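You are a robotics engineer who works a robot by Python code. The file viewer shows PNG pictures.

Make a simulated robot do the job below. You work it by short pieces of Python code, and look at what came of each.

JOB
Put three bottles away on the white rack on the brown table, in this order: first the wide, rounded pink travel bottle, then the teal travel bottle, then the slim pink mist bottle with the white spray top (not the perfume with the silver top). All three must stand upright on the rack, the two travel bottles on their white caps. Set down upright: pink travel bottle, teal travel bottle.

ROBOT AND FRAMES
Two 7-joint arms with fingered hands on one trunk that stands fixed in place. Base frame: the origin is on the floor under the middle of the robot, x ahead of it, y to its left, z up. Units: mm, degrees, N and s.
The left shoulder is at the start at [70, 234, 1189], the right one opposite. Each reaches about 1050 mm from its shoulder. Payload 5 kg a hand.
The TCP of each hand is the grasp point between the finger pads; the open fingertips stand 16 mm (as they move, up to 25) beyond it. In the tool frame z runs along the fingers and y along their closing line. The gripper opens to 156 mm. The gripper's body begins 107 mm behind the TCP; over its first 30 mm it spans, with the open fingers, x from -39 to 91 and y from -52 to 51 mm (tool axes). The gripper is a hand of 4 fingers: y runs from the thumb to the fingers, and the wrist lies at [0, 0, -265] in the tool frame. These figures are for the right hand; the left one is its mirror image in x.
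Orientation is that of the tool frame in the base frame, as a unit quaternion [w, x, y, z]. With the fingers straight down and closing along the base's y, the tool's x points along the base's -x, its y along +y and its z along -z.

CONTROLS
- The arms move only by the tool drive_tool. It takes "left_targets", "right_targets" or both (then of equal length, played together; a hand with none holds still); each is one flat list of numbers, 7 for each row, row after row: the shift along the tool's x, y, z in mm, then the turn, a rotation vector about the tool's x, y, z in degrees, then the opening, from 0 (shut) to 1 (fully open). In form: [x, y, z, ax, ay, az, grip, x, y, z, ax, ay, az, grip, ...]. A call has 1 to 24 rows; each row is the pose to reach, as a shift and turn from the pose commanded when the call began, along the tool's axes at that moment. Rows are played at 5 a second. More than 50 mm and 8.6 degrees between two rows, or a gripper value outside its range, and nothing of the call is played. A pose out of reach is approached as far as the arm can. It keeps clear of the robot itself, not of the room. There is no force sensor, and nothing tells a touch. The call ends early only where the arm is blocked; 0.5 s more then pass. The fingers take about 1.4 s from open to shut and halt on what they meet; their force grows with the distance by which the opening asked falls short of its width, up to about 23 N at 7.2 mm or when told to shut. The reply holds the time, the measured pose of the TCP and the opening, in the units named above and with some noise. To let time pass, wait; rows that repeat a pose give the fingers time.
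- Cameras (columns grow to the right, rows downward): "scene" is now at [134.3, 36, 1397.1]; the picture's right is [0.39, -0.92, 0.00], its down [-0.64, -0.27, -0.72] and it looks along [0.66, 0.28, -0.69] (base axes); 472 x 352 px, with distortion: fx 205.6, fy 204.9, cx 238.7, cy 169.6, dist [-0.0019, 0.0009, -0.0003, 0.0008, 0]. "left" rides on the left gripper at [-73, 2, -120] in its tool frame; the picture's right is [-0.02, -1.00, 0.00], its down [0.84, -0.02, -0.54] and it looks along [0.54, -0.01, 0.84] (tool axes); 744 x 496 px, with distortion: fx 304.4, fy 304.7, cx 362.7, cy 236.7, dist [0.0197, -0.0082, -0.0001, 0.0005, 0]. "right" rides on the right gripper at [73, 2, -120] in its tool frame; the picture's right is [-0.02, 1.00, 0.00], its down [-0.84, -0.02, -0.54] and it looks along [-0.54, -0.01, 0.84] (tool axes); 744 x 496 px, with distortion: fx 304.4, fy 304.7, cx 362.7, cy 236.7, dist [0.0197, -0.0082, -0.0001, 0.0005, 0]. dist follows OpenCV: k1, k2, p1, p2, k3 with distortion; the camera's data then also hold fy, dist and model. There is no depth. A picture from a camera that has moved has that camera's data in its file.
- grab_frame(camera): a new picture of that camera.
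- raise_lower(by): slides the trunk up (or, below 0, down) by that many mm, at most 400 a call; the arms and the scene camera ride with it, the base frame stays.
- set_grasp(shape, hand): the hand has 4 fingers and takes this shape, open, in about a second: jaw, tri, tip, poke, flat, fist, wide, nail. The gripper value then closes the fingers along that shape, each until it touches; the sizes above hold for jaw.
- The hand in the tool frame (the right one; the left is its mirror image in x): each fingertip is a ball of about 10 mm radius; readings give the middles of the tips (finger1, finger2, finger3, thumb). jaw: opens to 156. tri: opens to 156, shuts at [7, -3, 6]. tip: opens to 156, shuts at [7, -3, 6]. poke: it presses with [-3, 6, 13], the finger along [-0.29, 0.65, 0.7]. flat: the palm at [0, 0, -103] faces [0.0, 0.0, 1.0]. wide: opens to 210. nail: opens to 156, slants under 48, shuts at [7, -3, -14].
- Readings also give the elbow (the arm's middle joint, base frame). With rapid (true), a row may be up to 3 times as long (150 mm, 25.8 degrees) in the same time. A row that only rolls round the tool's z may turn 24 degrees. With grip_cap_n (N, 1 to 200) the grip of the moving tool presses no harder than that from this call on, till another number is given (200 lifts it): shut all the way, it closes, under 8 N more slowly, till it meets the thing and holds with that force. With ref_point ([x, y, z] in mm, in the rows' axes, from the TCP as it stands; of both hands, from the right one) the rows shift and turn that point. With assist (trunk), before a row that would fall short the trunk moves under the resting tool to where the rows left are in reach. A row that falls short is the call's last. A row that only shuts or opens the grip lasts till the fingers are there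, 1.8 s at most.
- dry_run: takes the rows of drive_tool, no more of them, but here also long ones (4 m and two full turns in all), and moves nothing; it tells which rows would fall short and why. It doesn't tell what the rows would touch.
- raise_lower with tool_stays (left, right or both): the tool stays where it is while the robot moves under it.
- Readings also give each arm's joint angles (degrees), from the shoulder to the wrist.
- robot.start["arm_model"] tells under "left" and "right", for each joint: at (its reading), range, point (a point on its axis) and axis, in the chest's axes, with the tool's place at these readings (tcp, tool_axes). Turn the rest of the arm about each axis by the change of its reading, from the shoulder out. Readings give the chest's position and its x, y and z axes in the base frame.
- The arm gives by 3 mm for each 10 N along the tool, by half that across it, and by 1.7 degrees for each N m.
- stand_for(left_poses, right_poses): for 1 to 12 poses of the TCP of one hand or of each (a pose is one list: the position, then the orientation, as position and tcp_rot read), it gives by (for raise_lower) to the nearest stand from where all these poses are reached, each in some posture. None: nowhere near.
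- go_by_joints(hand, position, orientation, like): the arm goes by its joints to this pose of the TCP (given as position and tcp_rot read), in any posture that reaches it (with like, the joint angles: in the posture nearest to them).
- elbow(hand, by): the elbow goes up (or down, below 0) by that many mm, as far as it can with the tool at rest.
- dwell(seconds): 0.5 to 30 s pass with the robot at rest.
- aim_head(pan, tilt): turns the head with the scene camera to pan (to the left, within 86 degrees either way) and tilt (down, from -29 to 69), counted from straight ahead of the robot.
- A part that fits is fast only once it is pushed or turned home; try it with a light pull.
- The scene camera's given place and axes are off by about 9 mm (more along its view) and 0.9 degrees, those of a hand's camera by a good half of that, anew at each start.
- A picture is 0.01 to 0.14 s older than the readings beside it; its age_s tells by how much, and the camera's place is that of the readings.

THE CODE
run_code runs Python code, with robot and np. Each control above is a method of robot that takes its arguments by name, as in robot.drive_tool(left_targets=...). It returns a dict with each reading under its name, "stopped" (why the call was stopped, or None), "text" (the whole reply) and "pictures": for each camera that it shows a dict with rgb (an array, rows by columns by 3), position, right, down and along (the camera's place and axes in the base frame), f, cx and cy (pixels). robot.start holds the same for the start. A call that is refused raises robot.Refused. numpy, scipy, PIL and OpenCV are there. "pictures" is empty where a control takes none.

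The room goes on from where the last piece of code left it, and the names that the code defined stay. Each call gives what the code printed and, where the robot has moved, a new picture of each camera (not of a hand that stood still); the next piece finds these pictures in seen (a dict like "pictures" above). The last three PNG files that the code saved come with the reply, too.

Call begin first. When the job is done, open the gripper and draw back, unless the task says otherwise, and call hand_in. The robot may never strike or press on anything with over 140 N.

Request:
begin()

```text
The code runs in /workdir/runs/start0.
t: 0.0
left_position: [598.9, 307.6, 1094.7]
left_tcp_rot: [0.0, 0.0, 1.0, 0.001]
left_grip_width: 155.7
left_shape: jaw
left_fingertips: [[-22.0, 88.2, 6.2], [21.8, 88.0, 5.7], [22.4, -88.8, 5.9], [-22.3, -88.2, 5.6]]
left_joint angles: [83.6, 58.8, -59.2, 88.8, -94.2, 115.2, -61.8]
left_elbow: [278.0, 521.5, 1179.8]
right_position: [601.6, -150.9, 1083.7]
right_tcp_rot: [-0.001, -0.002, 1.0, -0.001]
right_grip_width: 155.9
right_shape: jaw
right_fingertips: [[22.3, 87.2, 5.9], [-21.4, 86.7, 6.1], [-23.0, -86.2, 5.6], [22.2, -86.6, 5.7]]
right_joint angles: [82.3, 43.1, -60.0, 108.7, 92.6, -115.2, -25.4]
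right_elbow: [346.7, -453.7, 1167.2]
trunk travel left (down, up): [-575.0, 365.0]
chest position: [-0.5, -0.4, 1189.0]
chest axes: [[1.0, 0.0004, -0.0002], [-0.0004, 1.0, -0.0001], [0.0002, 0.0001, 1.0]]
head pan, tilt: [23.1, 43.9]
at 0 s; pictures: scene, right, left
```

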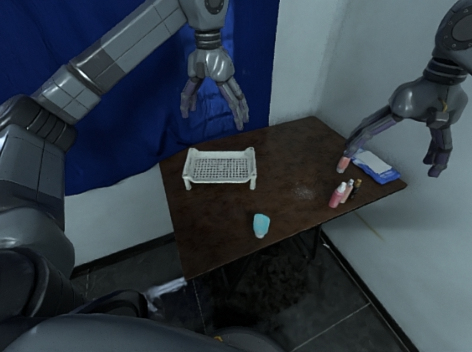

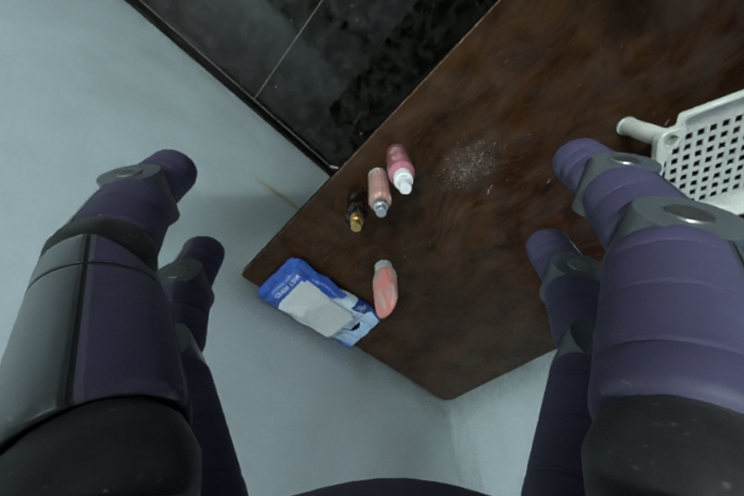

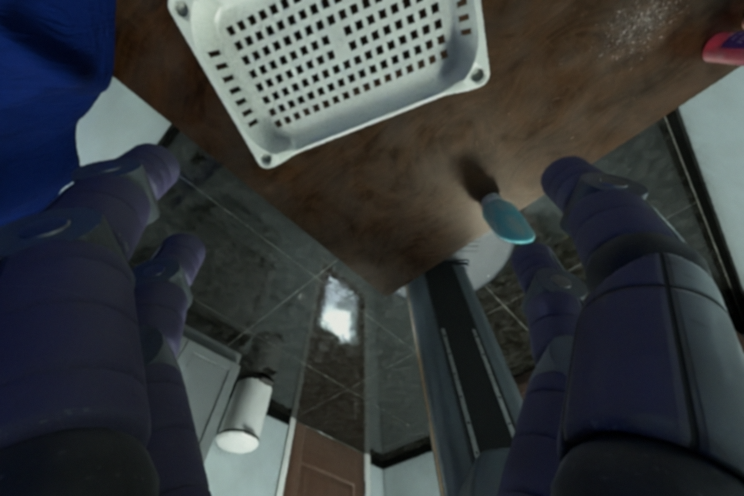

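```python
import numpy as np, cv2
from PIL import Image
s=robot.start
print(s.keys())
for k,p in s['pictures'].items():
    print(k,{a:(b if a!='rgb' else b.shape) for a,b in p.items()})
print(s['arm_model'])
print(s['text'])
P=s['pictures']
Image.fromarray(P['scene']['rgb']).crop((140,100,430,300)).resize((1450,1000),Image.BICUBIC).save('a.png')
Image.fromarray(P['right']['rgb']).crop((240,120,480,360)).resize((1200,1200),Image.BICUBIC).save('b.png')
```

```text
dict_keys(['stopped', 'text', 't', 'left_position', 'left_tcp_rot', 'left_grip_width', 'left_shape', 'left_fingertips', 'left_joint angles', 'left_elbow', 'right_position', 'right_tcp_rot', 'right_grip_width', 'right_shape', 'right_fingertips', 'right_joint angles', 'right_elbow', 'trunk travel left (down, up)', 'chest position', 'chest axes', 'head pan, tilt', 'pictures', 'arm_model'])
scene {'position': array([ 134.3,   36. , 1397.1]), 'right': array([ 0.3921, -0.9199,  0.    ]), 'down': array([-0.6376, -0.2717, -0.7209]), 'along': array([ 0.6632,  0.2826, -0.6931]), 'f': 205.6, 'cx': 238.7, 'cy': 169.6, 'fy': 204.9, 'dist': array([-0.0019,  0.0009, -0.0003,  0.0008,  0.    ]), 'model': 'radial', 'age_s': 0.023, 'rgb': (352, 472, 3)}
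right {'position': array([ 528. , -148.9, 1204.9]), 'right': array([ 2.300e-02,  9.997e-01, -1.000e-04]), 'down': array([ 0.8381, -0.0192,  0.5453]), 'along': array([ 0.5452, -0.0126, -0.8383]), 'f': 304.4, 'cx': 362.7, 'cy': 236.7, 'fy': 304.7, 'dist': array([ 0.0197, -0.0082, -0.0001,  0.0005,  0.    ]), 'model': 'radial', 'age_s': 0.055, 'rgb': (496, 744, 3)}
left {'position': array([ 673. ,  308.8, 1215.9]), 'right': array([ 2.480e-02, -9.997e-01, -3.000e-04]), 'down': array([-0.8388, -0.021 ,  0.544 ]), 'along': array([-0.5439, -0.0132, -0.8391]), 'f': 304.4, 'cx': 362.7, 'cy': 236.7, 'fy': 304.7, 'dist': array([ 0.0197, -0.0082, -0.0001,  0.0005,  0.    ]), 'model': 'radial', 'age_s': 0.044, 'rgb': (496, 744, 3)}
{'left': {'at': [83.57, 58.78, -59.2, 88.78, -94.25, 115.16, -61.83], 'range': [[-66.0, 170.0], [-23.0, 147.0], [-147.0, 147.0], [2.0, 144.0], [-164.0, 164.0], [-115.0, 115.0], [-172.0, 172.0]], 'point': [[69.8, 156.9, 0.1], [69.8, 233.5, 0.1], [124.1, 323.7, -6.0], [276.6, 519.4, -6.2], [400.9, 490.0, 49.1], [598.2, 307.5, 171.3], [598.2, 307.5, 116.3]], 'axis': [[0.0, -1.0, -0.0001], [0.1118, -0.0001, 0.9937], [-0.5151, -0.8552, 0.0579], [0.3391, -0.2654, -0.9026], [-0.798, 0.427, -0.4253], [0.4718, 0.8817, 0.0001], [-0.0002, 0.0, 1.0]], 'slides': [False, False, False, False, False, False, False], 'tcp': [598.3, 307.5, -93.3], 'tool_axes': [[-1.0, -0.0004, -0.0002], [-0.0004, 1.0, 0.0], [0.0002, 0.0, -1.0]]}, 'right': {'at': [82.3, 43.14, -60.02, 108.67, 92.55, -115.17, -25.42], 'range': [[-66.0, 170.0], [-23.0, 147.0], [-147.0, 147.0], [2.0, 144.0], [-164.0, 164.0], [-115.0, 115.0], [-172.0, 172.0]], 'point': [[69.8, -157.1, 0.1], [69.8, -233.7, 0.1], [146.0, -305.8, -10.2], [345.4, -453.2, -20.6], [427.2, -357.3, 38.2], [600.0, -151.4, 160.5], [600.0,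 -151.4, 105.5]], 'axis': [[0.0, -1.0, -0.0001], [-0.1338, 0.0001, -0.991], [0.7231, -0.6838, -0.0977], [-0.2227, -0.3646, 0.9041], [0.388, 0.8177, 0.4253], [0.9034, -0.4288, 0.0003], [0.0003, -0.0001, -1.0]], 'slides': [False, False, False, False, False, False, False], 'tcp': [600.0, -151.4, -104.1], 'tool_axes': [[-1.0, -0.0006, -0.0003], [-0.0006, 1.0, -0.0001], [0.0003, -0.0001, -1.0]]}}
t: 0.0
left_position: [598.9, 307.6, 1094.7]
left_tcp_rot: [0.0, 0.0, 1.0, 0.001]
left_grip_width: 155.7
left_shape: jaw
left_fingertips: [[-22.0, 88.2, 6.2], [21.8, 88.0, 5.7], [22.4, -88.8, 5.9], [-22.3, -88.2, 5.6]]
left_joint angles: [83.6, 58.8, -59.2, 88.8, -94.2, 115.2, -61.8]
left_elbow: [278.0, 521.5, 1179.8]
right_position: [601.6, -150.9, 1083.7]
right_tcp_rot: [-0.001, -0.002, 1.0, -0.001]
right_grip_width: 155.9
right_shape: jaw
right_fingertips: [[22.3, 87.2, 5.9], [-21.4, 86.7, 6.1], [-23.0, -86.2, 5.6], [22.2, -86.6, 5.7]]
right_joint angles: [82.3, 43.1, -60.0, 108.7, 92.6, -115.2, -25.4]
right_elbow: [346.7, -453.7, 1167.2]
trunk travel left (down, up): [-575.0, 365.0]
chest position: [-0.5, -0.4, 1189.0]
chest axes: [[1.0, 0.0004, -0.0002], [-0.0004, 1.0, -0.0001], [0.0002, 0.0001, 1.0]]
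head pan, tilt: [23.1, 43.9]
at 0 s; pictures: a.png, b.png
```

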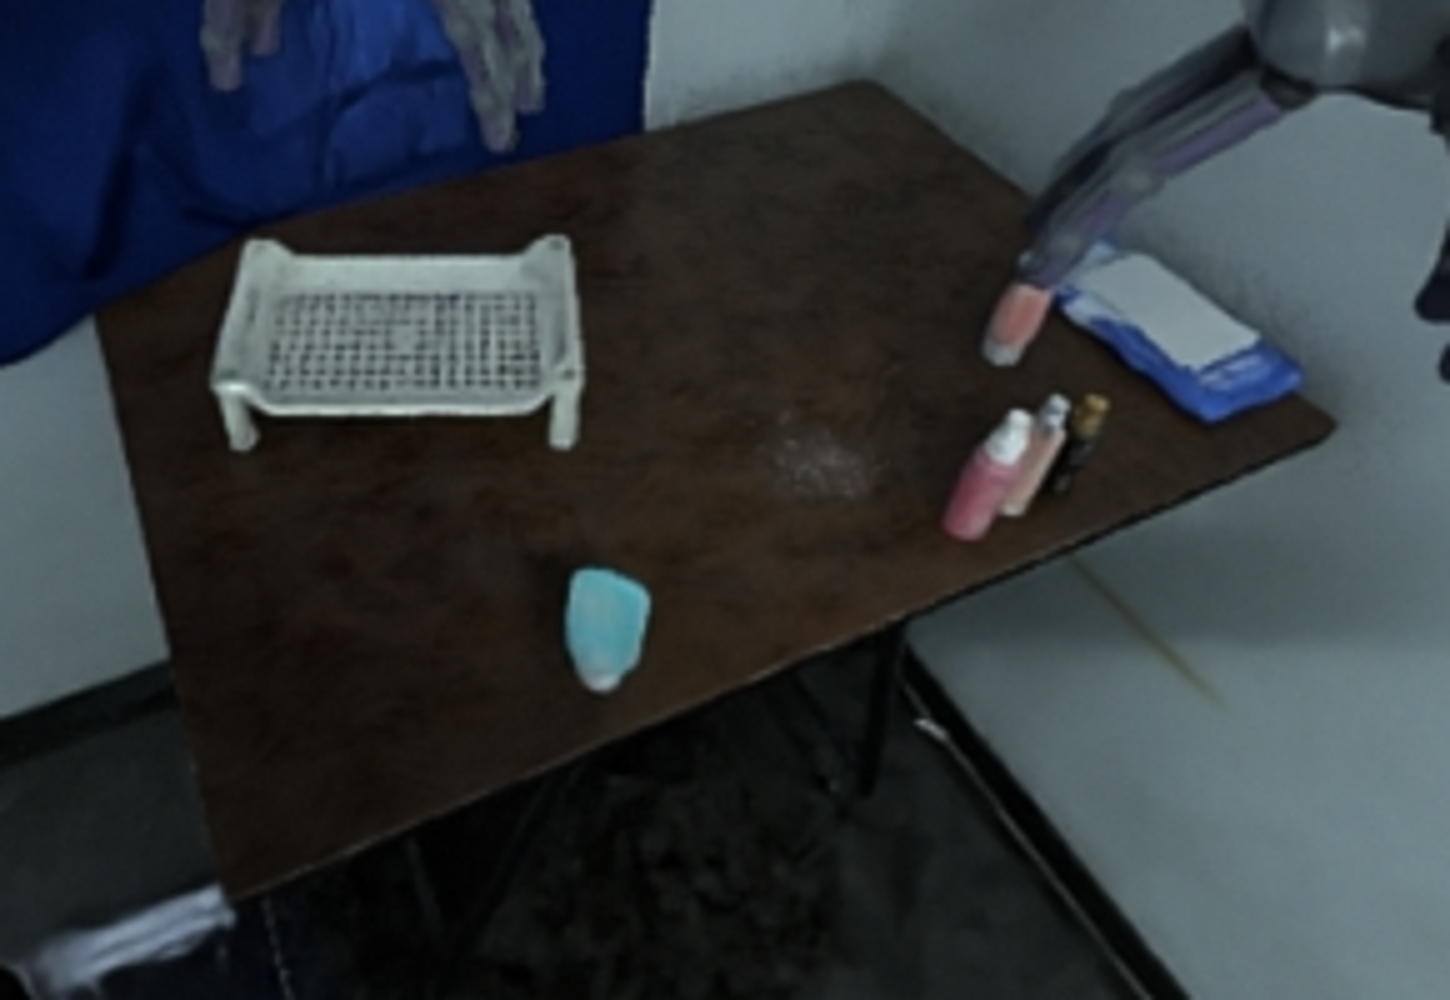

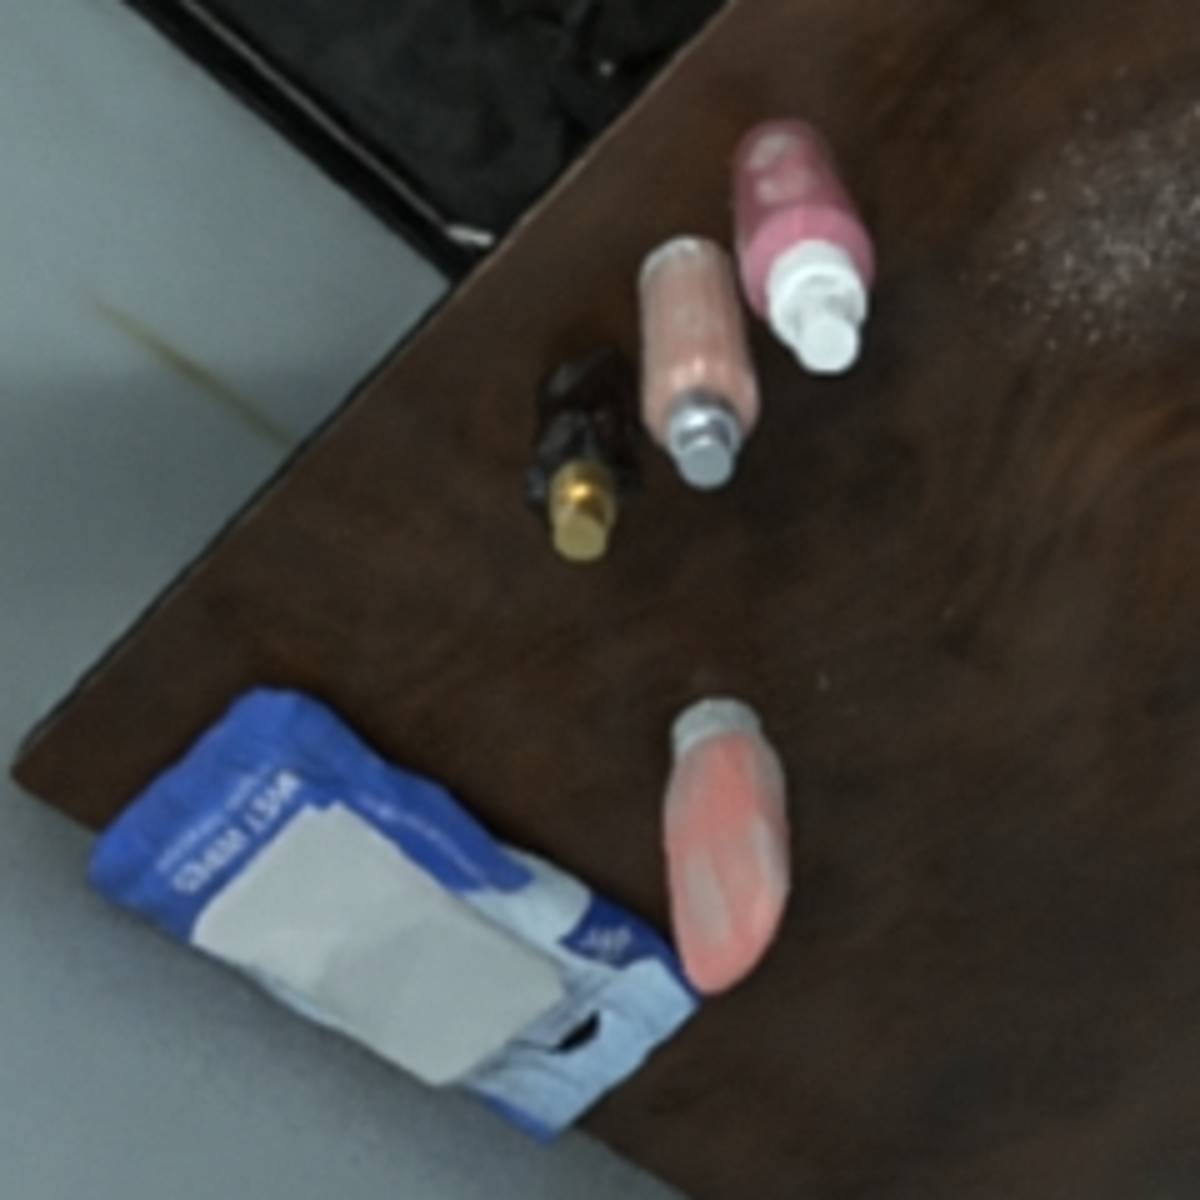

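```python
from scipy.spatial.transform import Rotation as Rot
np.set_printoptions(precision=1,suppress=True,linewidth=150)
def Kof(p): return np.array([[p['f'],0,p['cx']],[0,p.get('fy',p['f']),p['cy']],[0,0,1]])
def Rof(p): return np.array([p['right'],p['down'],p['along']]).T
def ray(p,uv):
    n=cv2.undistortPoints(np.array([[uv]],float),Kof(p),np.array(p['dist']))[0,0]
    d=Rof(p)@np.array([n[0],n[1],1]); return np.array(p['position']),d/np.linalg.norm(d)
def proj(p,X):
    X=np.atleast_2d(np.array(X,float))
    c=(X-p['position'])@Rof(p)
    return cv2.projectPoints(c,np.zeros(3),np.zeros(3),Kof(p),np.array(p['dist']))[0][:,0]
def tri(*obs):
    A=np.zeros((3,3));b=np.zeros(3);rs=[]
    for p,uv in obs:
        o,d=ray(p,uv);M=np.eye(3)-np.outer(d,d);A+=M;b+=M@o;rs.append((o,M))
    X=np.linalg.solve(A,b)
    return X,[round(float(np.linalg.norm(M@(X-o))),1) for o,M in rs]
def onz(p,uv,z):
    o,d=ray(p,uv);return o+d*(z-o[2])/d[2]
def crop(p,box,name,sc=None,gam=1.0,grid=None):
    im=p['rgb'] if isinstance(p,dict) else p
    if gam!=1: im=(255*(im/255.)**gam).astype(np.uint8)
    x0,y0,x1,y1=box
    if sc is None: sc=int(max(1,min(1400/(x1-x0),1100/(y1-y0))))
    c=np.array(Image.fromarray(im).crop(box).resize(((x1-x0)*sc,(y1-y0)*sc),Image.BICUBIC))
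    if grid:
        for x in range((x0//grid+1)*grid,x1,grid):
            u=int((x-x0+.5)*sc);cv2.line(c,(u,0),(u,10),(255,255,0),1);cv2.putText(c,str(x),(u-12,24),0,.4,(255,255,0),1)
        for y in range((y0//grid+1)*grid,y1,grid):
            v=int((y-y0+.5)*sc);cv2.line(c,(0,v),(10,v),(255,255,0),1);cv2.putText(c,str(y),(12,v+4),0,.4,(255,255,0),1)
    Image.fromarray(c).save(name); return sc
S0,R0,L0=P['scene'],P['right'],P['left']
sa=lambda u,v:(140+u/5-.5,100+v/5-.5)
rb=lambda u,v:(240+u/5-.5,120+v/5-.5)
print('table corner right',tri((S0,sa(1337,428)),(R0,rb(10,775))))
print('table corner far',tri((S0,sa(868,80)),(R0,(446,400))))
print('table corner near',tri((S0,sa(232,905)),(L0,(390,294))))
print('mist top',tri((S0,sa(1020,418)),(R0,rb(828,345))))
print('perf top',tri((S0,sa(1058,402)),(R0,rb(706,462))))
print('gold top',tri((S0,sa(1097,402)),(R0,rb(580,535))))
print('pink cap',tri((S0,sa(1000,352)),(R0,rb(714,728))))
print('teal cap',tri((S0,sa(601,680)),(L0,(490,199))))
print('rack fl',tri((S0,sa(229,385)),(L0,(266,160))))
print('rack fr',tri((S0,sa(567,375)),(L0,(477,75)),(R0,(671,139))))
print('rack bl',tri((S0,sa(260,246)),(L0,(182,8))))
print('rack foot',tri((S0,sa(563,442)),(R0,(622,126))))
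```

```text
table corner right (array([ 830.1, -335.8,  841.3]), [7.0, 7.0])
table corner far (array([1376.7,   62.9,  747.1]), [7.2, 7.2])
table corner near (array([258.2, 246.7, 779.6]), [1.3, 1.3])
mist top (array([ 663.7, -102.1,  913.8]), [7.2, 7.2])
perf top (array([ 694. , -126.2,  908.3]), [7.9, 7.9])
gold top (array([ 720.1, -155. ,  894.9]), [8.2, 8.2])
pink cap (array([ 858.4, -115.4,  799.7]), [10.3, 10.3])
teal cap (array([466.3, 103.6, 780.4]), [0.1, 0.1])
rack fl (array([545.1, 425.1, 851.2]), [0.8, 0.8])
rack fr (array([638.9, 192.7, 861.1]), [4.5, 5.2, 7.7])
rack bl (array([690. , 484.5, 857.2]), [5.1, 5.1])
rack foot (array([637.2, 192.1, 788.7]), [4.4, 4.4])
at 0 s; pictures: none, as the robot has not moved
```

```python
import pickle
def q2R(q): return Rot.from_quat([q[1],q[2],q[3],q[0]]).as_matrix()
def R2q(R):
    q=Rot.from_matrix(R).as_quat(); return [float(q[3]),float(q[0]),float(q[1]),float(q[2])]
last=dict(s)
cmd={h:[np.array(s[h+'_position'],float),q2R(s[h+'_tcp_rot']),1.0] for h in('left','right')}
def meas(h,r=None):
    r=r or last; return np.array(r[h+'_position'],float),q2R(r[h+'_tcp_rot'])
def upd(r):
    for k,v in r.items():
        if k!='pictures': last[k]=v
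    return r
def resync(h):
    p,R=meas(h);cmd[h][0]=p;cmd[h][1]=R
def mkrows(h,p,R=None,g=None,step=30,astep=6,n=None):
    p0,R0_,g0=cmd[h]
    p=p0 if p is None else np.array(p,float)
    R=R0_ if R is None else R
    g=g0 if g is None else g
    rv=Rot.from_matrix(R0_.T@R).as_rotvec(); d=R0_.T@(p-p0)
    if n is None: n=int(max(1,np.ceil(np.linalg.norm(d)/step),np.ceil(np.degrees(np.linalg.norm(rv))/astep)))
    return [(p0+(p-p0)*(i/n),R0_@Rot.from_rotvec(rv*i/n).as_matrix(),g0+(g-g0)*i/n) for i in range(1,n+1)]
def flat(h,ps):
    p0,R0_,_=cmd[h];o=[]
    for p,R,g in ps:
        o+=list(R0_.T@(p-p0))+list(Rot.from_matrix(R0_.T@R).as_rotvec(degrees=True))+[min(1,max(0,g))]
    return [float(x) for x in o]
def play(h,ps,verbose=True,**kw):
    for i in range(0,len(ps),24):
        c=ps[i:i+24]
        r=upd(robot.drive_tool(**{h+'_targets':flat(h,c)},**kw))
        cmd[h]=[c[-1][0].copy(),c[-1][1].copy(),c[-1][2]]
        pm,Rm=meas(h)
        e=pm-cmd[h][0];ea=Rot.from_matrix(Rm@cmd[h][1].T).as_rotvec(degrees=True)
        if r['stopped'] or np.linalg.norm(e)>8 or np.linalg.norm(ea)>4:
            print('!!',r['stopped'],e,ea);print(r['text']);resync(h);raise RuntimeError('move short')
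    if verbose: print(h,'at',pm,'err',e,'aerr',ea,'grip',r[h+'_grip_width'],'elbow',r[h+'_elbow'])
    return r
def move(h,p=None,R=None,g=None,step=30,astep=6,n=None,verbose=True,**kw):
    return play(h,mkrows(h,p,R,g,step,astep,n),verbose,**kw)
def dry(h,p=None,R=None,n=8):
    return robot.dry_run(**{h+'_targets':flat(h,mkrows(h,p,R,None,n=n))})['text']
Rdown=np.diag([-1.,1,-1])
def Rz(a): return Rot.from_euler('z',a,degrees=True).as_matrix()
def Ry(a): return Rot.from_euler('y',a,degrees=True).as_matrix()
def Rx(a): return Rot.from_euler('x',a,degrees=True).as_matrix()
def ori(yaw,pitch=0,roll=0):
    # pitch>0: fingers lean toward the heading 'yaw'
    return Rz(yaw)@Ry(-pitch)@Rx(roll)@Rdown
views=[]
def snap(cam):
    r=upd(robot.grab_frame(camera=cam));p=dict(r['pictures'][cam]);p['cam']=cam
    p['read']={k:v for k,v in last.items() if k not in('pictures','arm_model')}
    views.append(p);return p
for c in('scene','left','right'):
    r=robot.grab_frame(camera=c)
    print(r['text'])
    snap(c)
print(dry('right',[600,-50,1080],ori(0)))
print(dry('right',[700,-150,1050],ori(30)))
print(dry('left',[600,450,1120],ori(-40)))
```

```text
taken
taken
taken
every row is in reach
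right fingertips at the last pose, as now bent (base frame): [[577.0, 37.0, 1076.0], [621.0, 37.0, 1076.0], [621.0, -137.0, 1075.0], [577.0, -137.0, 1075.0]]
every row is in reach
right fingertips at the last pose, as now bent (base frame): [[636.0, -86.0, 1045.0], [675.0, -64.0, 1046.0], [761.0, -215.0, 1045.0], [723.0, -237.0, 1045.0]]
every row is in reach
left fingertips at the last pose, as now bent (base frame): [[673.0, 503.0, 1115.0], [639.0, 532.0, 1115.0], [526.0, 397.0, 1115.0], [560.0, 369.0, 1115.0]]
at 0 s; pictures: scene
```

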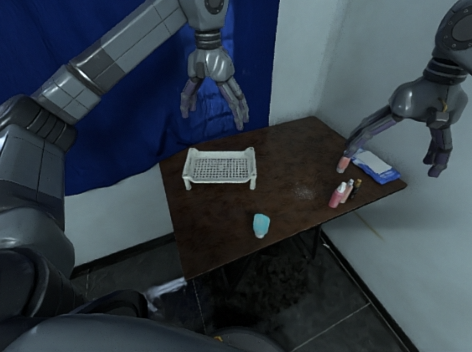

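```python
for uv in [(159,163),(313,116),(407,186),(186,281)]: print(onz(S0,uv,780))
for p,R in [([600,-50,1060],ori(0)),([720,-40,1040],ori(-20)),([740,-170,1040],ori(20))]:
    move('right',p,R); v=snap('right')
    Image.fromarray(v['rgb']).save(f'v{len(views)-1}.png')
print(len(views))
```

```text
[624.  633.3 780. ]
[1322.3   62.3  780. ]
[ 900.8 -367.8  780. ]
[256.7 246.9 780. ]
right at [ 599.6  -49.  1061.3] err [-0.4  1.   1.3] aerr [-0.1  0.   0.1] grip 155.9 elbow [377.1, -404.7, 1224.6]
right at [ 717.9  -40.3 1041.5] err [-2.1 -0.3  1.5] aerr [ 0.  -0.  -0.4] grip 155.9 elbow [411.4, -333.0, 1221.4]
right at [ 737.8 -172.1 1042.6] err [-2.2 -2.1  2.6] aerr [ 0.2 -0.3 -0.4] grip 155.9 elbow [380.3, -400.6, 1217.2]
6
at 5 s; pictures: scene, right, v3.png, v4.png, v5.png
```

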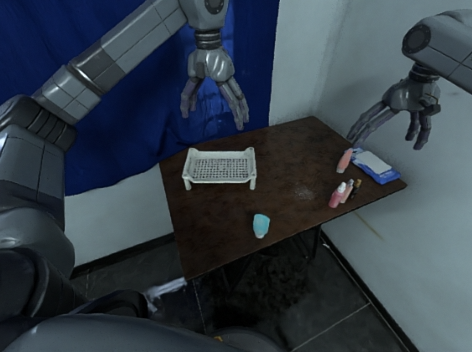

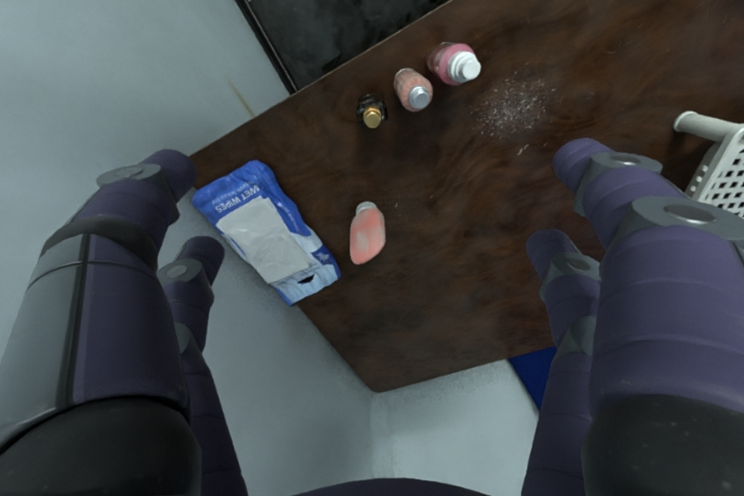

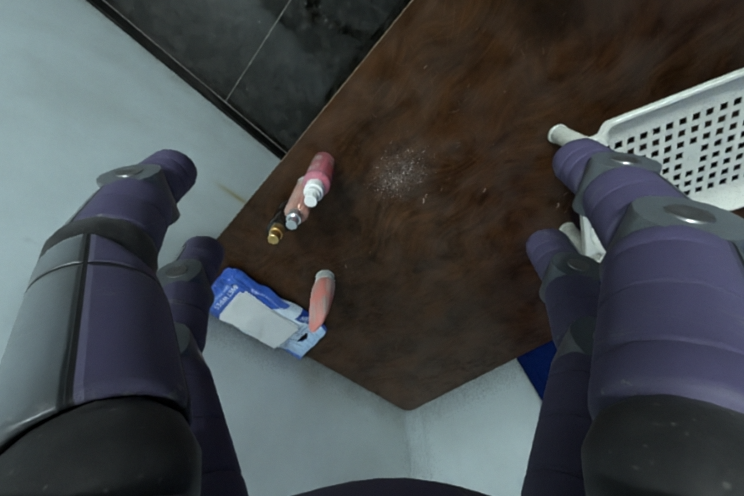

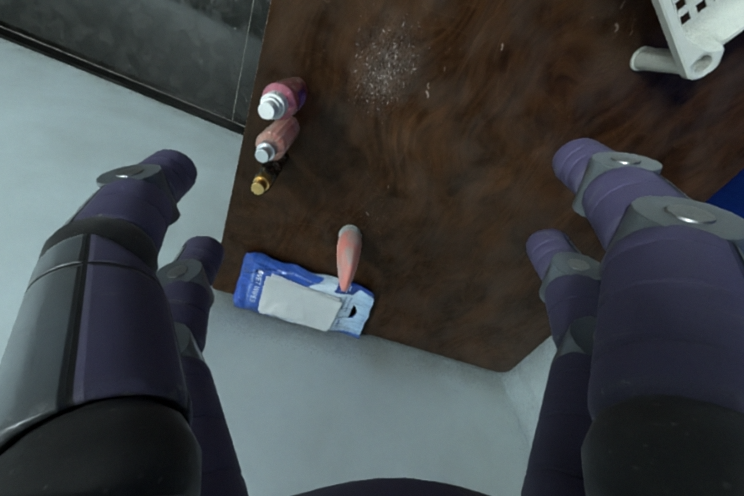

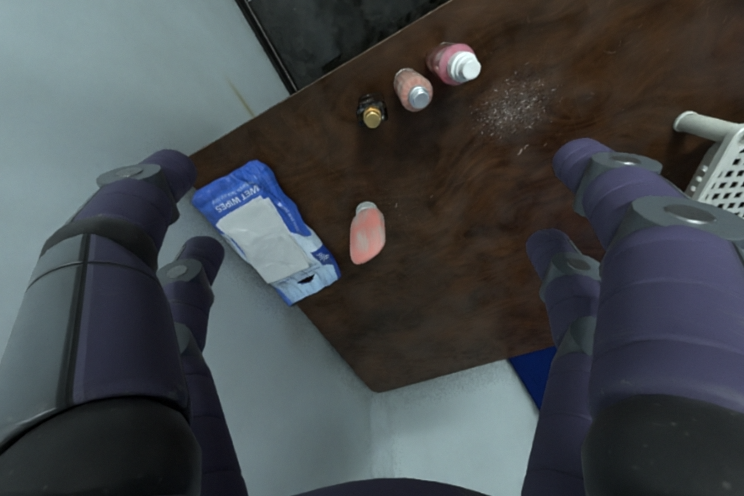

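```python
print(dry('left',[520,520,1100],ori(100)))
print(dry('left',[520,520,1100],ori(-100)))
print(last['left_joint angles'],last['right_joint angles'])
for p,R in [([760,-100,1000],ori(-10,15)),([720,-200,1020],ori(55,10)),([640,-100,1020],ori(30,-10))]:
    print(dry('right',p,R))
```

```text
every row is in reach
left fingertips at the last pose, as now bent (base frame): [[429.0, 526.0, 1095.0], [437.0, 483.0, 1095.0], [610.0, 514.0, 1095.0], [602.0, 557.0, 1095.0]]
left hand would fall short: row 8 (row 8: joint 7 at its end (1 is at the shoulder); short by 24.0 mm and 10.0 degrees; another posture of the arm reaches the last pose; with assist the robot looks for a place from which the rows are in reach)
left fingertips at the last pose, as now bent (base frame): [[602.0, 483.0, 1095.0], [610.0, 526.0, 1095.0], [437.0, 557.0, 1095.0], [429.0, 514.0, 1095.0]]
[83.4, 58.7, -59.0, 88.8, -94.3, 115.2, -61.8] [94.5, 33.7, -81.1, 79.6, 91.5, -101.5, -63.3]
every row is in reach
right fingertips at the last pose, as now bent (base frame): [[755.0, -12.0, 990.0], [797.0, -19.0, 1002.0], [766.0, -190.0, 1001.0], [724.0, -183.0, 990.0]]
every row is in reach
right fingertips at the last pose, as now bent (base frame): [[636.0, -167.0, 1012.0], [661.0, -132.0, 1019.0], [803.0, -232.0, 1019.0], [778.0, -268.0, 1012.0]]
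every row is in reach
right fingertips at the last pose, as now bent (base frame): [[576.0, -36.0, 1019.0], [614.0, -15.0, 1012.0], [700.0, -166.0, 1012.0], [663.0, -187.0, 1019.0]]
at 5 s; pictures: scene
```

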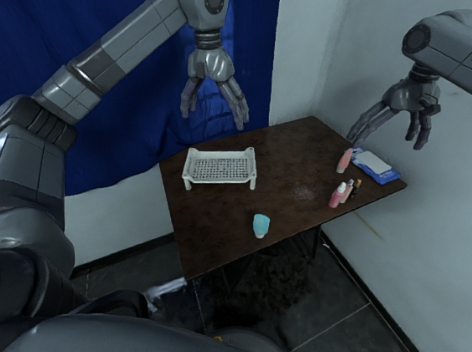

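```python
move('left',[600,330,1100],ori(45));snap('left')
move('left',[520,440,1100],ori(100));snap('left')
move('left',[450,460,1100],ori(130,-10));v=snap('left')
Image.fromarray(v['rgb']).save('l.png')
for p,R in [([760,-100,1000],ori(-10,15)),([720,-200,1020],ori(55,10)),([640,-100,1020],ori(30,-10))]:
    move('right',p,R); v=snap('right')
    Image.fromarray(v['rgb']).save(f'v{len(views)-1}.png')
print(len(views))
```

```text
left at [ 599.1  331.4 1101. ] err [-0.9  1.4  1. ] aerr [-0.3  0.   0.2] grip 155.7 elbow [259.9, 527.5, 1212.3]
left at [ 520.1  439.9 1101.3] err [ 0.1 -0.1  1.3] aerr [-0.3 -0.2 -0.2] grip 155.7 elbow [153.5, 579.2, 1198.4]
left at [ 449.   459.9 1100. ] err [-1.  -0.1  0. ] aerr [ 0.  -0.1 -0.1] grip 155.7 elbow [37.2, 586.8, 1198.3]
right at [ 759.3  -99.8 1001.2] err [-0.7  0.2  1.2] aerr [ 0.1 -0.2 -0.3] grip 155.9 elbow [386.9, -391.5, 1194.8]
right at [ 719.9 -201.7 1021.6] err [-0.1 -1.7  1.6] aerr [ 0.1 -0.3 -0.3] grip 155.9 elbow [333.4, -468.9, 1193.8]
right at [ 639.6 -100.5 1020.9] err [-0.4 -0.5  0.9] aerr [ 0.2 -0.1 -0.2] grip 155.9 elbow [380.3, -392.9, 1228.0]
12
at 17 s; pictures: scene, right, left, v9.png, v10.png, v11.png
```

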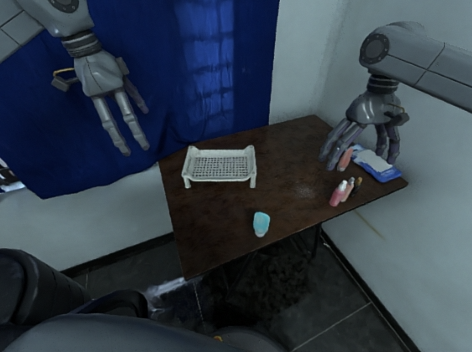

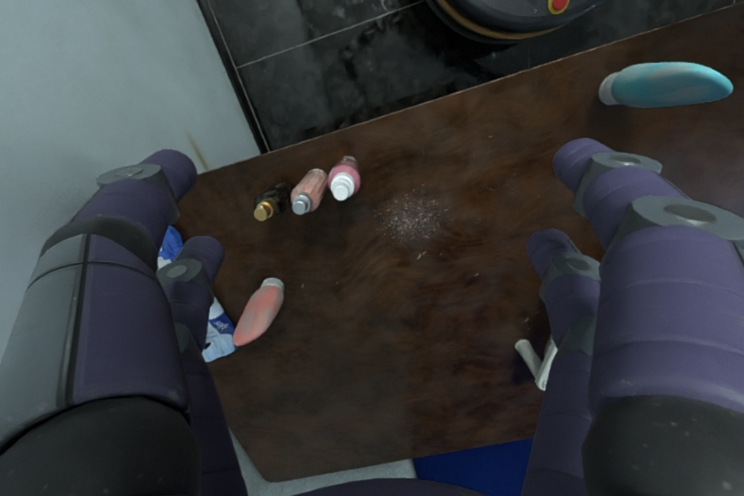

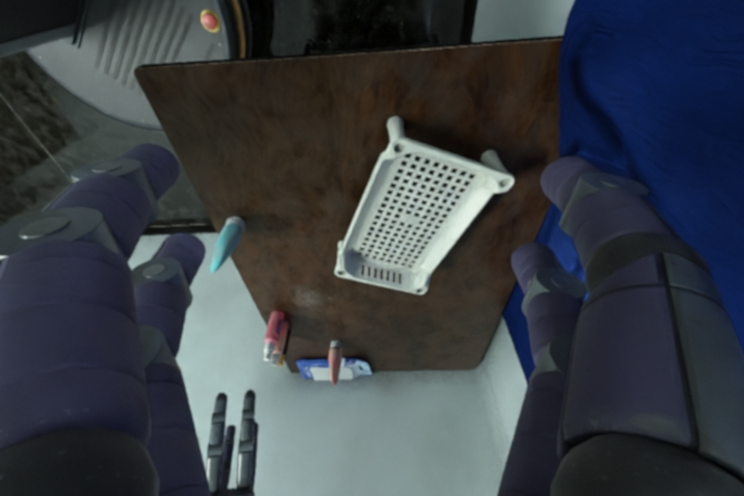

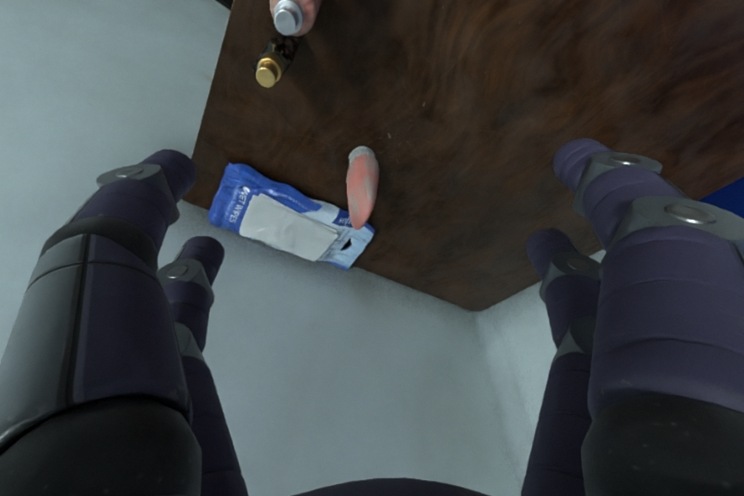

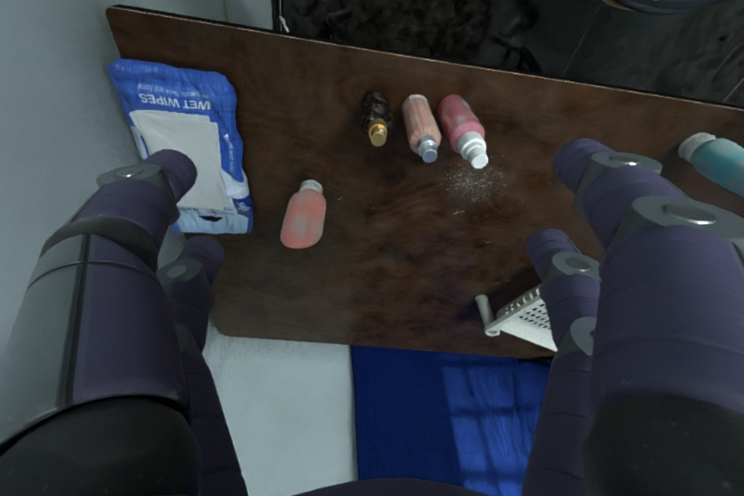

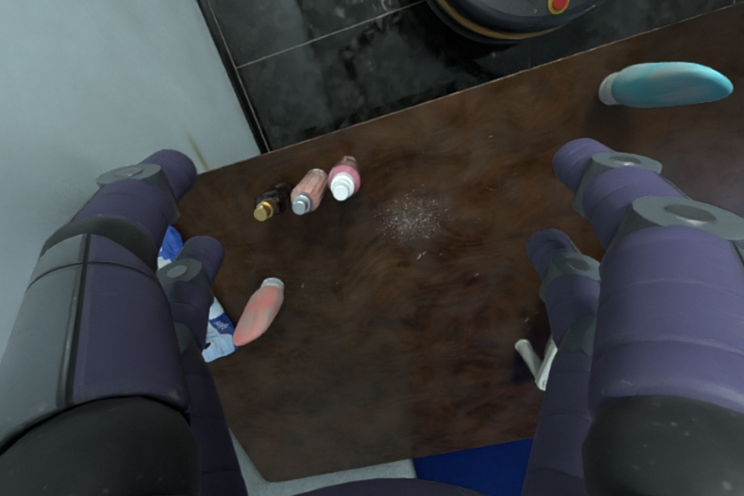

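```python
for p,R in [([500,0,1030],ori(60,0)),([480,100,1030],ori(45,-10)),([590,230,1030],ori(40,0)),([660,200,1030],ori(90,0))]:
    print(dry('right',p,R))
    move('right',p,R); v=snap('right')
    Image.fromarray(v['rgb']).save(f'v{len(views)-1}.png')
    print(last['right_joint angles'])
print(len(views))
import os; os.remove('v15.png')
```

```text
every row is in reach
right fingertips at the last pose, as now bent (base frame): [[413.0, 25.0, 1025.0], [435.0, 63.0, 1025.0], [586.0, -25.0, 1025.0], [563.0, -63.0, 1025.0]]
right at [ 498.9    0.4 1031.5] err [-1.1  0.4  1.5] aerr [ 0.1 -0.5 -0.2] grip 155.9 elbow [369.9, -409.8, 1231.4]
[99.0, 35.3, -81.7, 120.4, 102.8, -97.7, -63.5]
every row is in reach
right fingertips at the last pose, as now bent (base frame): [[402.0, 146.0, 1029.0], [433.0, 176.0, 1022.0], [556.0, 53.0, 1022.0], [525.0, 22.0, 1029.0]]
right at [ 480.   100.1 1031.2] err [0.  0.1 1.2] aerr [-0.   0.2 -0.2] grip 155.9 elbow [411.5, -285.4, 1247.5]
[100.6, 14.1, -83.8, 102.6, 109.4, -103.2, -43.8]
every row is in reach
right fingertips at the last pose, as now bent (base frame): [[518.0, 282.0, 1026.0], [551.0, 311.0, 1026.0], [663.0, 177.0, 1026.0], [629.0, 149.0, 1026.0]]
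right at [ 590.7  228.4 1031.6] err [ 0.7 -1.6  1.6] aerr [ 0.2  0.2 -0.1] grip 155.9 elbow [411.4, -162.4, 1248.6]
[100.2, -6.3, -85.6, 71.5, 98.7, -96.2, -51.2]
every row is in reach
right fingertips at the last pose, as now bent (base frame): [[573.0, 178.0, 1026.0], [573.0, 222.0, 1026.0], [747.0, 221.0, 1026.0], [747.0, 177.0, 1026.0]]
right at [ 658.9  200.1 1030.9] err [-1.1  0.1  0.9] aerr [ 0.1 -0.1 -0.2] grip 155.9 elbow [407.6, -149.8, 1238.7]
[99.2, -8.3, -85.4, 58.7, 96.1, -97.2, -112.1]
16
at 24 s; pictures: scene, right, v12.png, v13.png, v14.png
```

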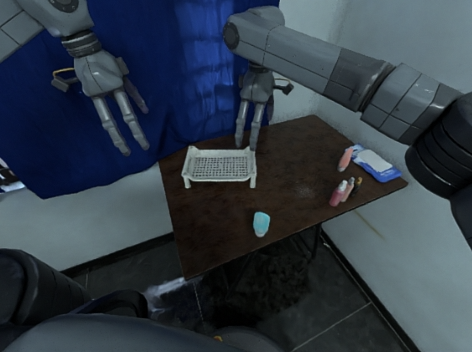

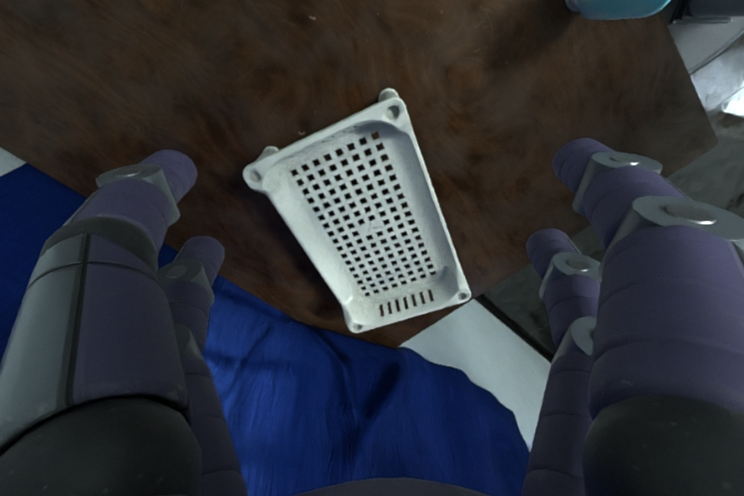

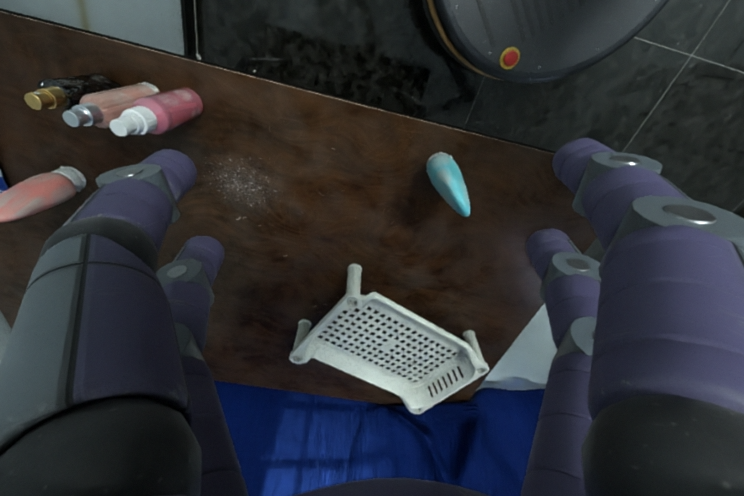

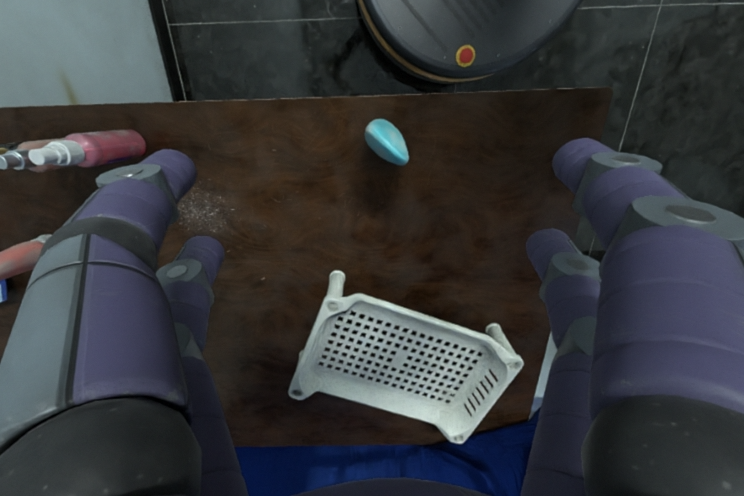

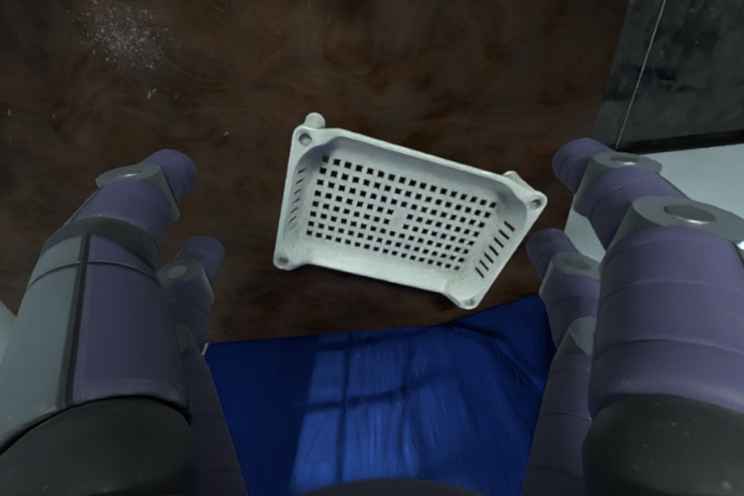

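```python
from scipy.optimize import least_squares
print([(i,v['cam']) for i,v in enumerate(views)])
def fmask(cam):
    m=np.full((496,744),255,np.uint8)
    cv2.fillPoly(m,[np.array([[0,330],[30,235],[90,165],[165,140],[205,160],[200,225],[235,240],[222,350],[255,496],[0,496]])],0)
    cv2.fillPoly(m,[np.array([[744,200],[670,150],[580,130],[535,160],[545,220],[505,245],[525,350],[490,496],[744,496]])],0)
    m[470:]=0
    return m
sift=cv2.SIFT_create(contrastThreshold=0.015)
cl=cv2.createCLAHE(3.0,(8,8))
def feats(v):
    g=cv2.cvtColor(v['rgb'],cv2.COLOR_RGB2GRAY); g=cl.apply(g)
    k,d=sift.detectAndCompute(g,fmask(v['cam']) if v['cam']!='scene' else None)
    uv=np.array([x.pt for x in k])-0.25
    d=np.sqrt(d/d.sum(1,keepdims=True))
    n=cv2.undistortPoints(uv[:,None],Kof(v),np.array(v['dist']))[:,0]
    return uv,d.astype(np.float32),np.c_[n,np.ones(len(n))]
F={i:feats(v) for i,v in enumerate(views) if v['cam']!='scene'}
bf=cv2.BFMatcher()
def pairm(i,j,tol=8):
    ms=bf.knnMatch(F[i][1],F[j][1],k=2)
    ms=[a for a,b in ms if a.distance<0.8*b.distance]
    if not ms: return []
    a=np.array([m.queryIdx for m in ms]);b=np.array([m.trainIdx for m in ms])
    d1=F[i][2][a]@Rof(views[i]).T;d2=F[j][2][b]@Rof(views[j]).T
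    t=views[j]['position']-views[i]['position']
    n=np.cross(d1,d2);nn=np.linalg.norm(n,axis=1)
    dist=np.abs(n@t)/nn
    s1=np.einsum('ij,ij->i',np.cross(t,d2),n)/nn**2
    X=views[i]['position']+d1*s1[:,None]
    ok=(dist<tol*np.maximum(1,s1/400))&(s1>150)&(X[:,2]>-80)&(X[:,2]<1000)
    return [(i,a[k],j,b[k]) for k in np.where(ok)[0]]
M=[]
ids=list(F)
for x,i in enumerate(ids):
    row=[]
    for j in ids[x+1:]:
        m=pairm(i,j);row.append(len(m))
        if len(m)>=8:M+=m
    print(i,len(F[i][0]),row)
print(len(M))
```

```text
[(0, 'scene'), (1, 'left'), (2, 'right'), (3, 'right'), (4, 'right'), (5, 'right'), (6, 'left'), (7, 'left'), (8, 'left'), (9, 'right'), (10, 'right'), (11, 'right'), (12, 'right'), (13, 'right'), (14, 'right'), (15, 'right')]
1 2435 [2, 2, 44, 0, 115, 50, 26, 0, 0, 0, 2, 4, 5, 20]
2 1734 [231, 140, 164, 23, 5, 3, 93, 87, 185, 69, 55, 16, 2]
3 1879 [175, 141, 18, 12, 8, 86, 64, 203, 107, 91, 43, 19]
4 1886 [194, 4, 1, 0, 149, 68, 168, 51, 23, 47, 21]
5 1735 [2, 4, 2, 128, 159, 171, 29, 15, 8, 0]
6 2858 [68, 36, 1, 11, 15, 13, 8, 12, 9]
7 2312 [138, 0, 1, 5, 26, 19, 37, 49]
8 1865 [0, 1, 1, 19, 26, 57, 24]
9 1170 [51, 82, 2, 2, 5, 5]
10 1982 [89, 26, 8, 8, 4]
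11 1967 [109, 60, 26, 21]
12 2550 [129, 49, 19]
13 2613 [91, 57]
14 2646 [93]
15 2385 []
5001
at 24 s; pictures: none, as the robot has not moved
```

```python
M=np.array(M)
N1=np.array([F[i][2][a] for i,a,j,b in M]);N2=np.array([F[j][2][b] for i,a,j,b in M])
def corr(v,c,e=None):
    R=Rof(v);U,_,Vt=np.linalg.svd(R);R=U@Vt
    pos=v['position']+R@c[:3];R2=R@Rot.from_rotvec(np.radians(c[3:6])).as_matrix()
    if e is not None:
        pos=pos+e[:3];R2=Rot.from_rotvec(np.radians(e[3:])).as_matrix()@R2
    return pos,R2
def unpack(x):
    C={'right':x[:6],'left':x[6:12]};Ps=np.zeros((len(views),3));Rs=np.zeros((len(views),3,3))
    for k,i in enumerate(ids):
        Ps[i],Rs[i]=corr(views[i],C[views[i]['cam']],x[12+6*k:18+6*k])
    return Ps,Rs
def geo(x):
    Ps,Rs=unpack(x)
    d1=np.einsum('nij,nj->ni',Rs[M[:,0]],N1);d2=np.einsum('nij,nj->ni',Rs[M[:,2]],N2)
    t=Ps[M[:,2]]-Ps[M[:,0]];n=np.cross(d1,d2);e=np.einsum('ij,ij->i',n,t)
    g1=np.einsum('nji,nj->ni',Rs[M[:,0]],np.cross(d2,t))[:,:2];g2=np.einsum('nji,nj->ni',Rs[M[:,2]],np.cross(t,d1))[:,:2]
    r=304*e/np.sqrt((g1**2).sum(1)+(g2**2).sum(1))
    s1=np.einsum('ij,ij->i',np.cross(t,d2),n)/(n**2).sum(1)
    return r,Ps[M[:,0]]+d1*s1[:,None],np.linalg.norm(n,axis=1)/np.linalg.norm(d1,axis=1)/np.linalg.norm(d2,axis=1)
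sig=np.r_[[4,4,5,.5,.5,.5]*2,[.6,.6,.6,.1,.1,.1]*len(ids)]
def res(x):
    r=geo(x)[0]/0.5
    return np.r_[np.sign(r)*np.sqrt(np.log1p(r**2)),x/sig]
x0=np.zeros(len(sig))
print(np.median(np.abs(geo(x0)[0])))
sol=least_squares(res,x0,x_scale=sig,max_nfev=60)
xs=sol.x
np.set_printoptions(precision=2)
print(xs[:12],np.median(np.abs(geo(xs)[0])))
print(np.sqrt(np.diag(np.linalg.inv(sol.jac.T@sol.jac)))[:12])
print(xs[12:].reshape(-1,6))
r,X,ang=geo(xs)
ok=(np.abs(r)<0.6)&(ang>0.25)
T=X[ok&(np.abs(X[:,2]-780)<20)]
print(len(T),np.percentile(T[:,2],[10,25,50,75,90]))
for _ in range(5):
    A=np.c_[T[:,0]-650,T[:,1],np.ones(len(T))];co=np.linalg.lstsq(A,T[:,2],rcond=None)[0];e=T[:,2]-A@co;T=T[np.abs(e)<2*e.std()]
print(co*[1000,1000,1],e.std())
print('floor',np.percentile(X[ok&(np.abs(X[:,2])<50)][:,2],[25,50,75]))
np.set_printoptions(precision=1)
```

```text
1.496733533525625
[-3.27  6.7  -0.76  0.2  -0.43 -0.02  0.49  1.56  1.86 -0.4   0.19 -0.24] 0.2306209638933992
[0.41 0.87 1.26 0.07 0.06 0.06 0.7  1.34 1.35 0.11 0.09 0.09]
[[-0.06 -0.03  0.28  0.06  0.02 -0.02]
 [-0.55 -1.06  0.02  0.01 -0.02  0.01]
 [-0.17  1.2  -0.35 -0.07 -0.08  0.04]
 [ 0.33 -0.19 -0.54  0.05 -0.03 -0.01]
 [ 0.51  0.65 -0.6   0.07 -0.02  0.09]
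 [-0.03 -0.12 -0.38  0.   -0.01 -0.05]
 [ 0.08 -0.27  0.43 -0.03 -0.07  0.06]
 [-0.31  0.18 -0.39  0.01  0.03  0.01]
 [ 0.12  0.04  0.12 -0.11  0.05  0.04]
 [-0.4  -0.2   0.87  0.01  0.02 -0.05]
 [-0.03  0.03 -0.72  0.02  0.05  0.02]
 [ 0.32 -0.16  0.41  0.01 -0.02  0.  ]
 [-0.14  0.22  0.59  0.    0.08 -0.07]
 [-0.16 -0.54  0.35 -0.06  0.02 -0.05]
 [ 0.49  0.26 -0.08 -0.01 -0.05 -0.08]]
2183 [781.63 782.84 783.66 784.53 785.64]
[ -0.37  -1.37 783.75] 0.9224094211410204
floor [ 8.69 10.02 11.34]
at 24 s; pictures: none, as the robot has not moved
```

```python
CAL={'right':xs[:6].copy(),'left':xs[6:12].copy()}
def fix(v,cam=None,e=None):
    cam=cam or v['cam'];w=dict(v);w['cam']=cam
    if cam in CAL:
        pos,R=corr(v,CAL[cam],e);w.update(position=pos,right=R[:,0],down=R[:,1],along=R[:,2])
    return w
V={i:fix(views[i],e=xs[12+6*k:18+6*k]) for k,i in enumerate(ids)}
def look(cam):
    v=snap(cam);i=len(views)-1;V[i]=fix(v);print('view',i,cam);return V[i]
def ortho(v,c,z,ang=0,size=(320,220),res=0.4):
    W,H=int(size[0]/res),int(size[1]/res)
    u,w=np.meshgrid((np.arange(W)-W/2)*res,(H/2-np.arange(H))*res)
    ca,sa_=np.cos(np.radians(ang)),np.sin(np.radians(ang))
    X=np.stack([c[0]+u*ca-w*sa_,c[1]+u*sa_+w*ca,np.full_like(u,z)],-1).reshape(-1,3)
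    uv=fproj(v,X).reshape(H,W,2).astype(np.float32)
    return cv2.remap(v['rgb'],uv[...,0],uv[...,1],cv2.INTER_CUBIC)
def fproj(v,X):
    c=(X-v['position'])@Rof(v);x=c[:,0]/c[:,2];y=c[:,1]/c[:,2];r2=x*x+y*y
    k1,k2,p1,p2,k3=v['dist'];k=1+k1*r2+k2*r2*r2
    return np.c_[v['f']*(x*k+2*p1*x*y+p2*(r2+2*x*x))+v['cx'],v['fy']*(y*k+p1*(r2+2*y*y)+2*p2*x*y)+v['cy']]
print('fr',tri((V[14],(305,139)),(V[15],(394,111)),(V[13],(332,307)),(V[12],(353,302))))
print('br',tri((V[14],(283,262)),(V[15],(254,177)),(V[13],(297,393)),(V[12],(297,359))))
print('bl',tri((V[14],(470,303)),(V[15],(356,328)),(V[13],(459,438)),(V[12],(417,410))))
print('fl',tri((V[14],(536,204)),(V[15],(464,296)),(V[13],(517,365)),(V[12],(482,370))))
c=(667,340)
zs=np.arange(800,845,1.0);sc=[]
for z in zs:
    ims=[cv2.cvtColor(ortho(V[i],c,z,-67,(150,70),0.7),cv2.COLOR_RGB2GRAY).astype(float).ravel() for i in(12,13,14,15,7,8,1)]
    C_=np.corrcoef(ims);sc.append((C_.sum()-len(ims))/(len(ims)**2-len(ims)))
print(zs[np.argmax(sc)],[round(x,2) for x in sc])
zr=zs[np.argmax(sc)]
Image.fromarray(np.vstack([np.hstack([ortho(V[i],c,zr,-67,res=.5) for i in r]) for r in((14,15),(13,7))])).save('a.png')
```

```text
fr (array([638.1, 188.3, 856.7]), [0.5, 0.7, 0.8, 0.8])
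br (array([782.4, 248.4, 855.9]), [0.4, 0.3, 0.3, 0.5])
bl (array([686.4, 485. , 854.1]), [0.3, 0.8, 0.3, 0.2])
fl (array([540.1, 423.3, 856.9]), [1.7, 1.0, 1.5, 0.7])
819.0 [np.float64(-0.07), np.float64(-0.08), np.float64(-0.08), np.float64(-0.09), np.float64(-0.08), np.float64(-0.07), np.float64(-0.06), np.float64(-0.04), np.float64(-0.01), np.float64(0.01), np.float64(0.03), np.float64(0.05), np.float64(0.08), np.float64(0.12), np.float64(0.19), np.float64(0.29), np.float64(0.44), np.float64(0.61), np.float64(0.77), np.float64(0.86), np.float64(0.86), np.float64(0.76), np.float64(0.59), np.float64(0.4), np.float64(0.24), np.float64(0.13), np.float64(0.06), np.float64(0.03), np.float64(0.01), np.float64(0.01), np.float64(-0.0), np.float64(-0.02), np.float64(-0.04), np.float64(-0.05), np.float64(-0.06), np.float64(-0.07), np.float64(-0.07), np.float64(-0.07), np.float64(-0.08), np.float64(-0.07), np.float64(-0.06), np.float64(-0.03), np.float64(-0.01), np.float64(-0.02), np.float64(-0.04)]
at 24 s; pictures: a.png
```

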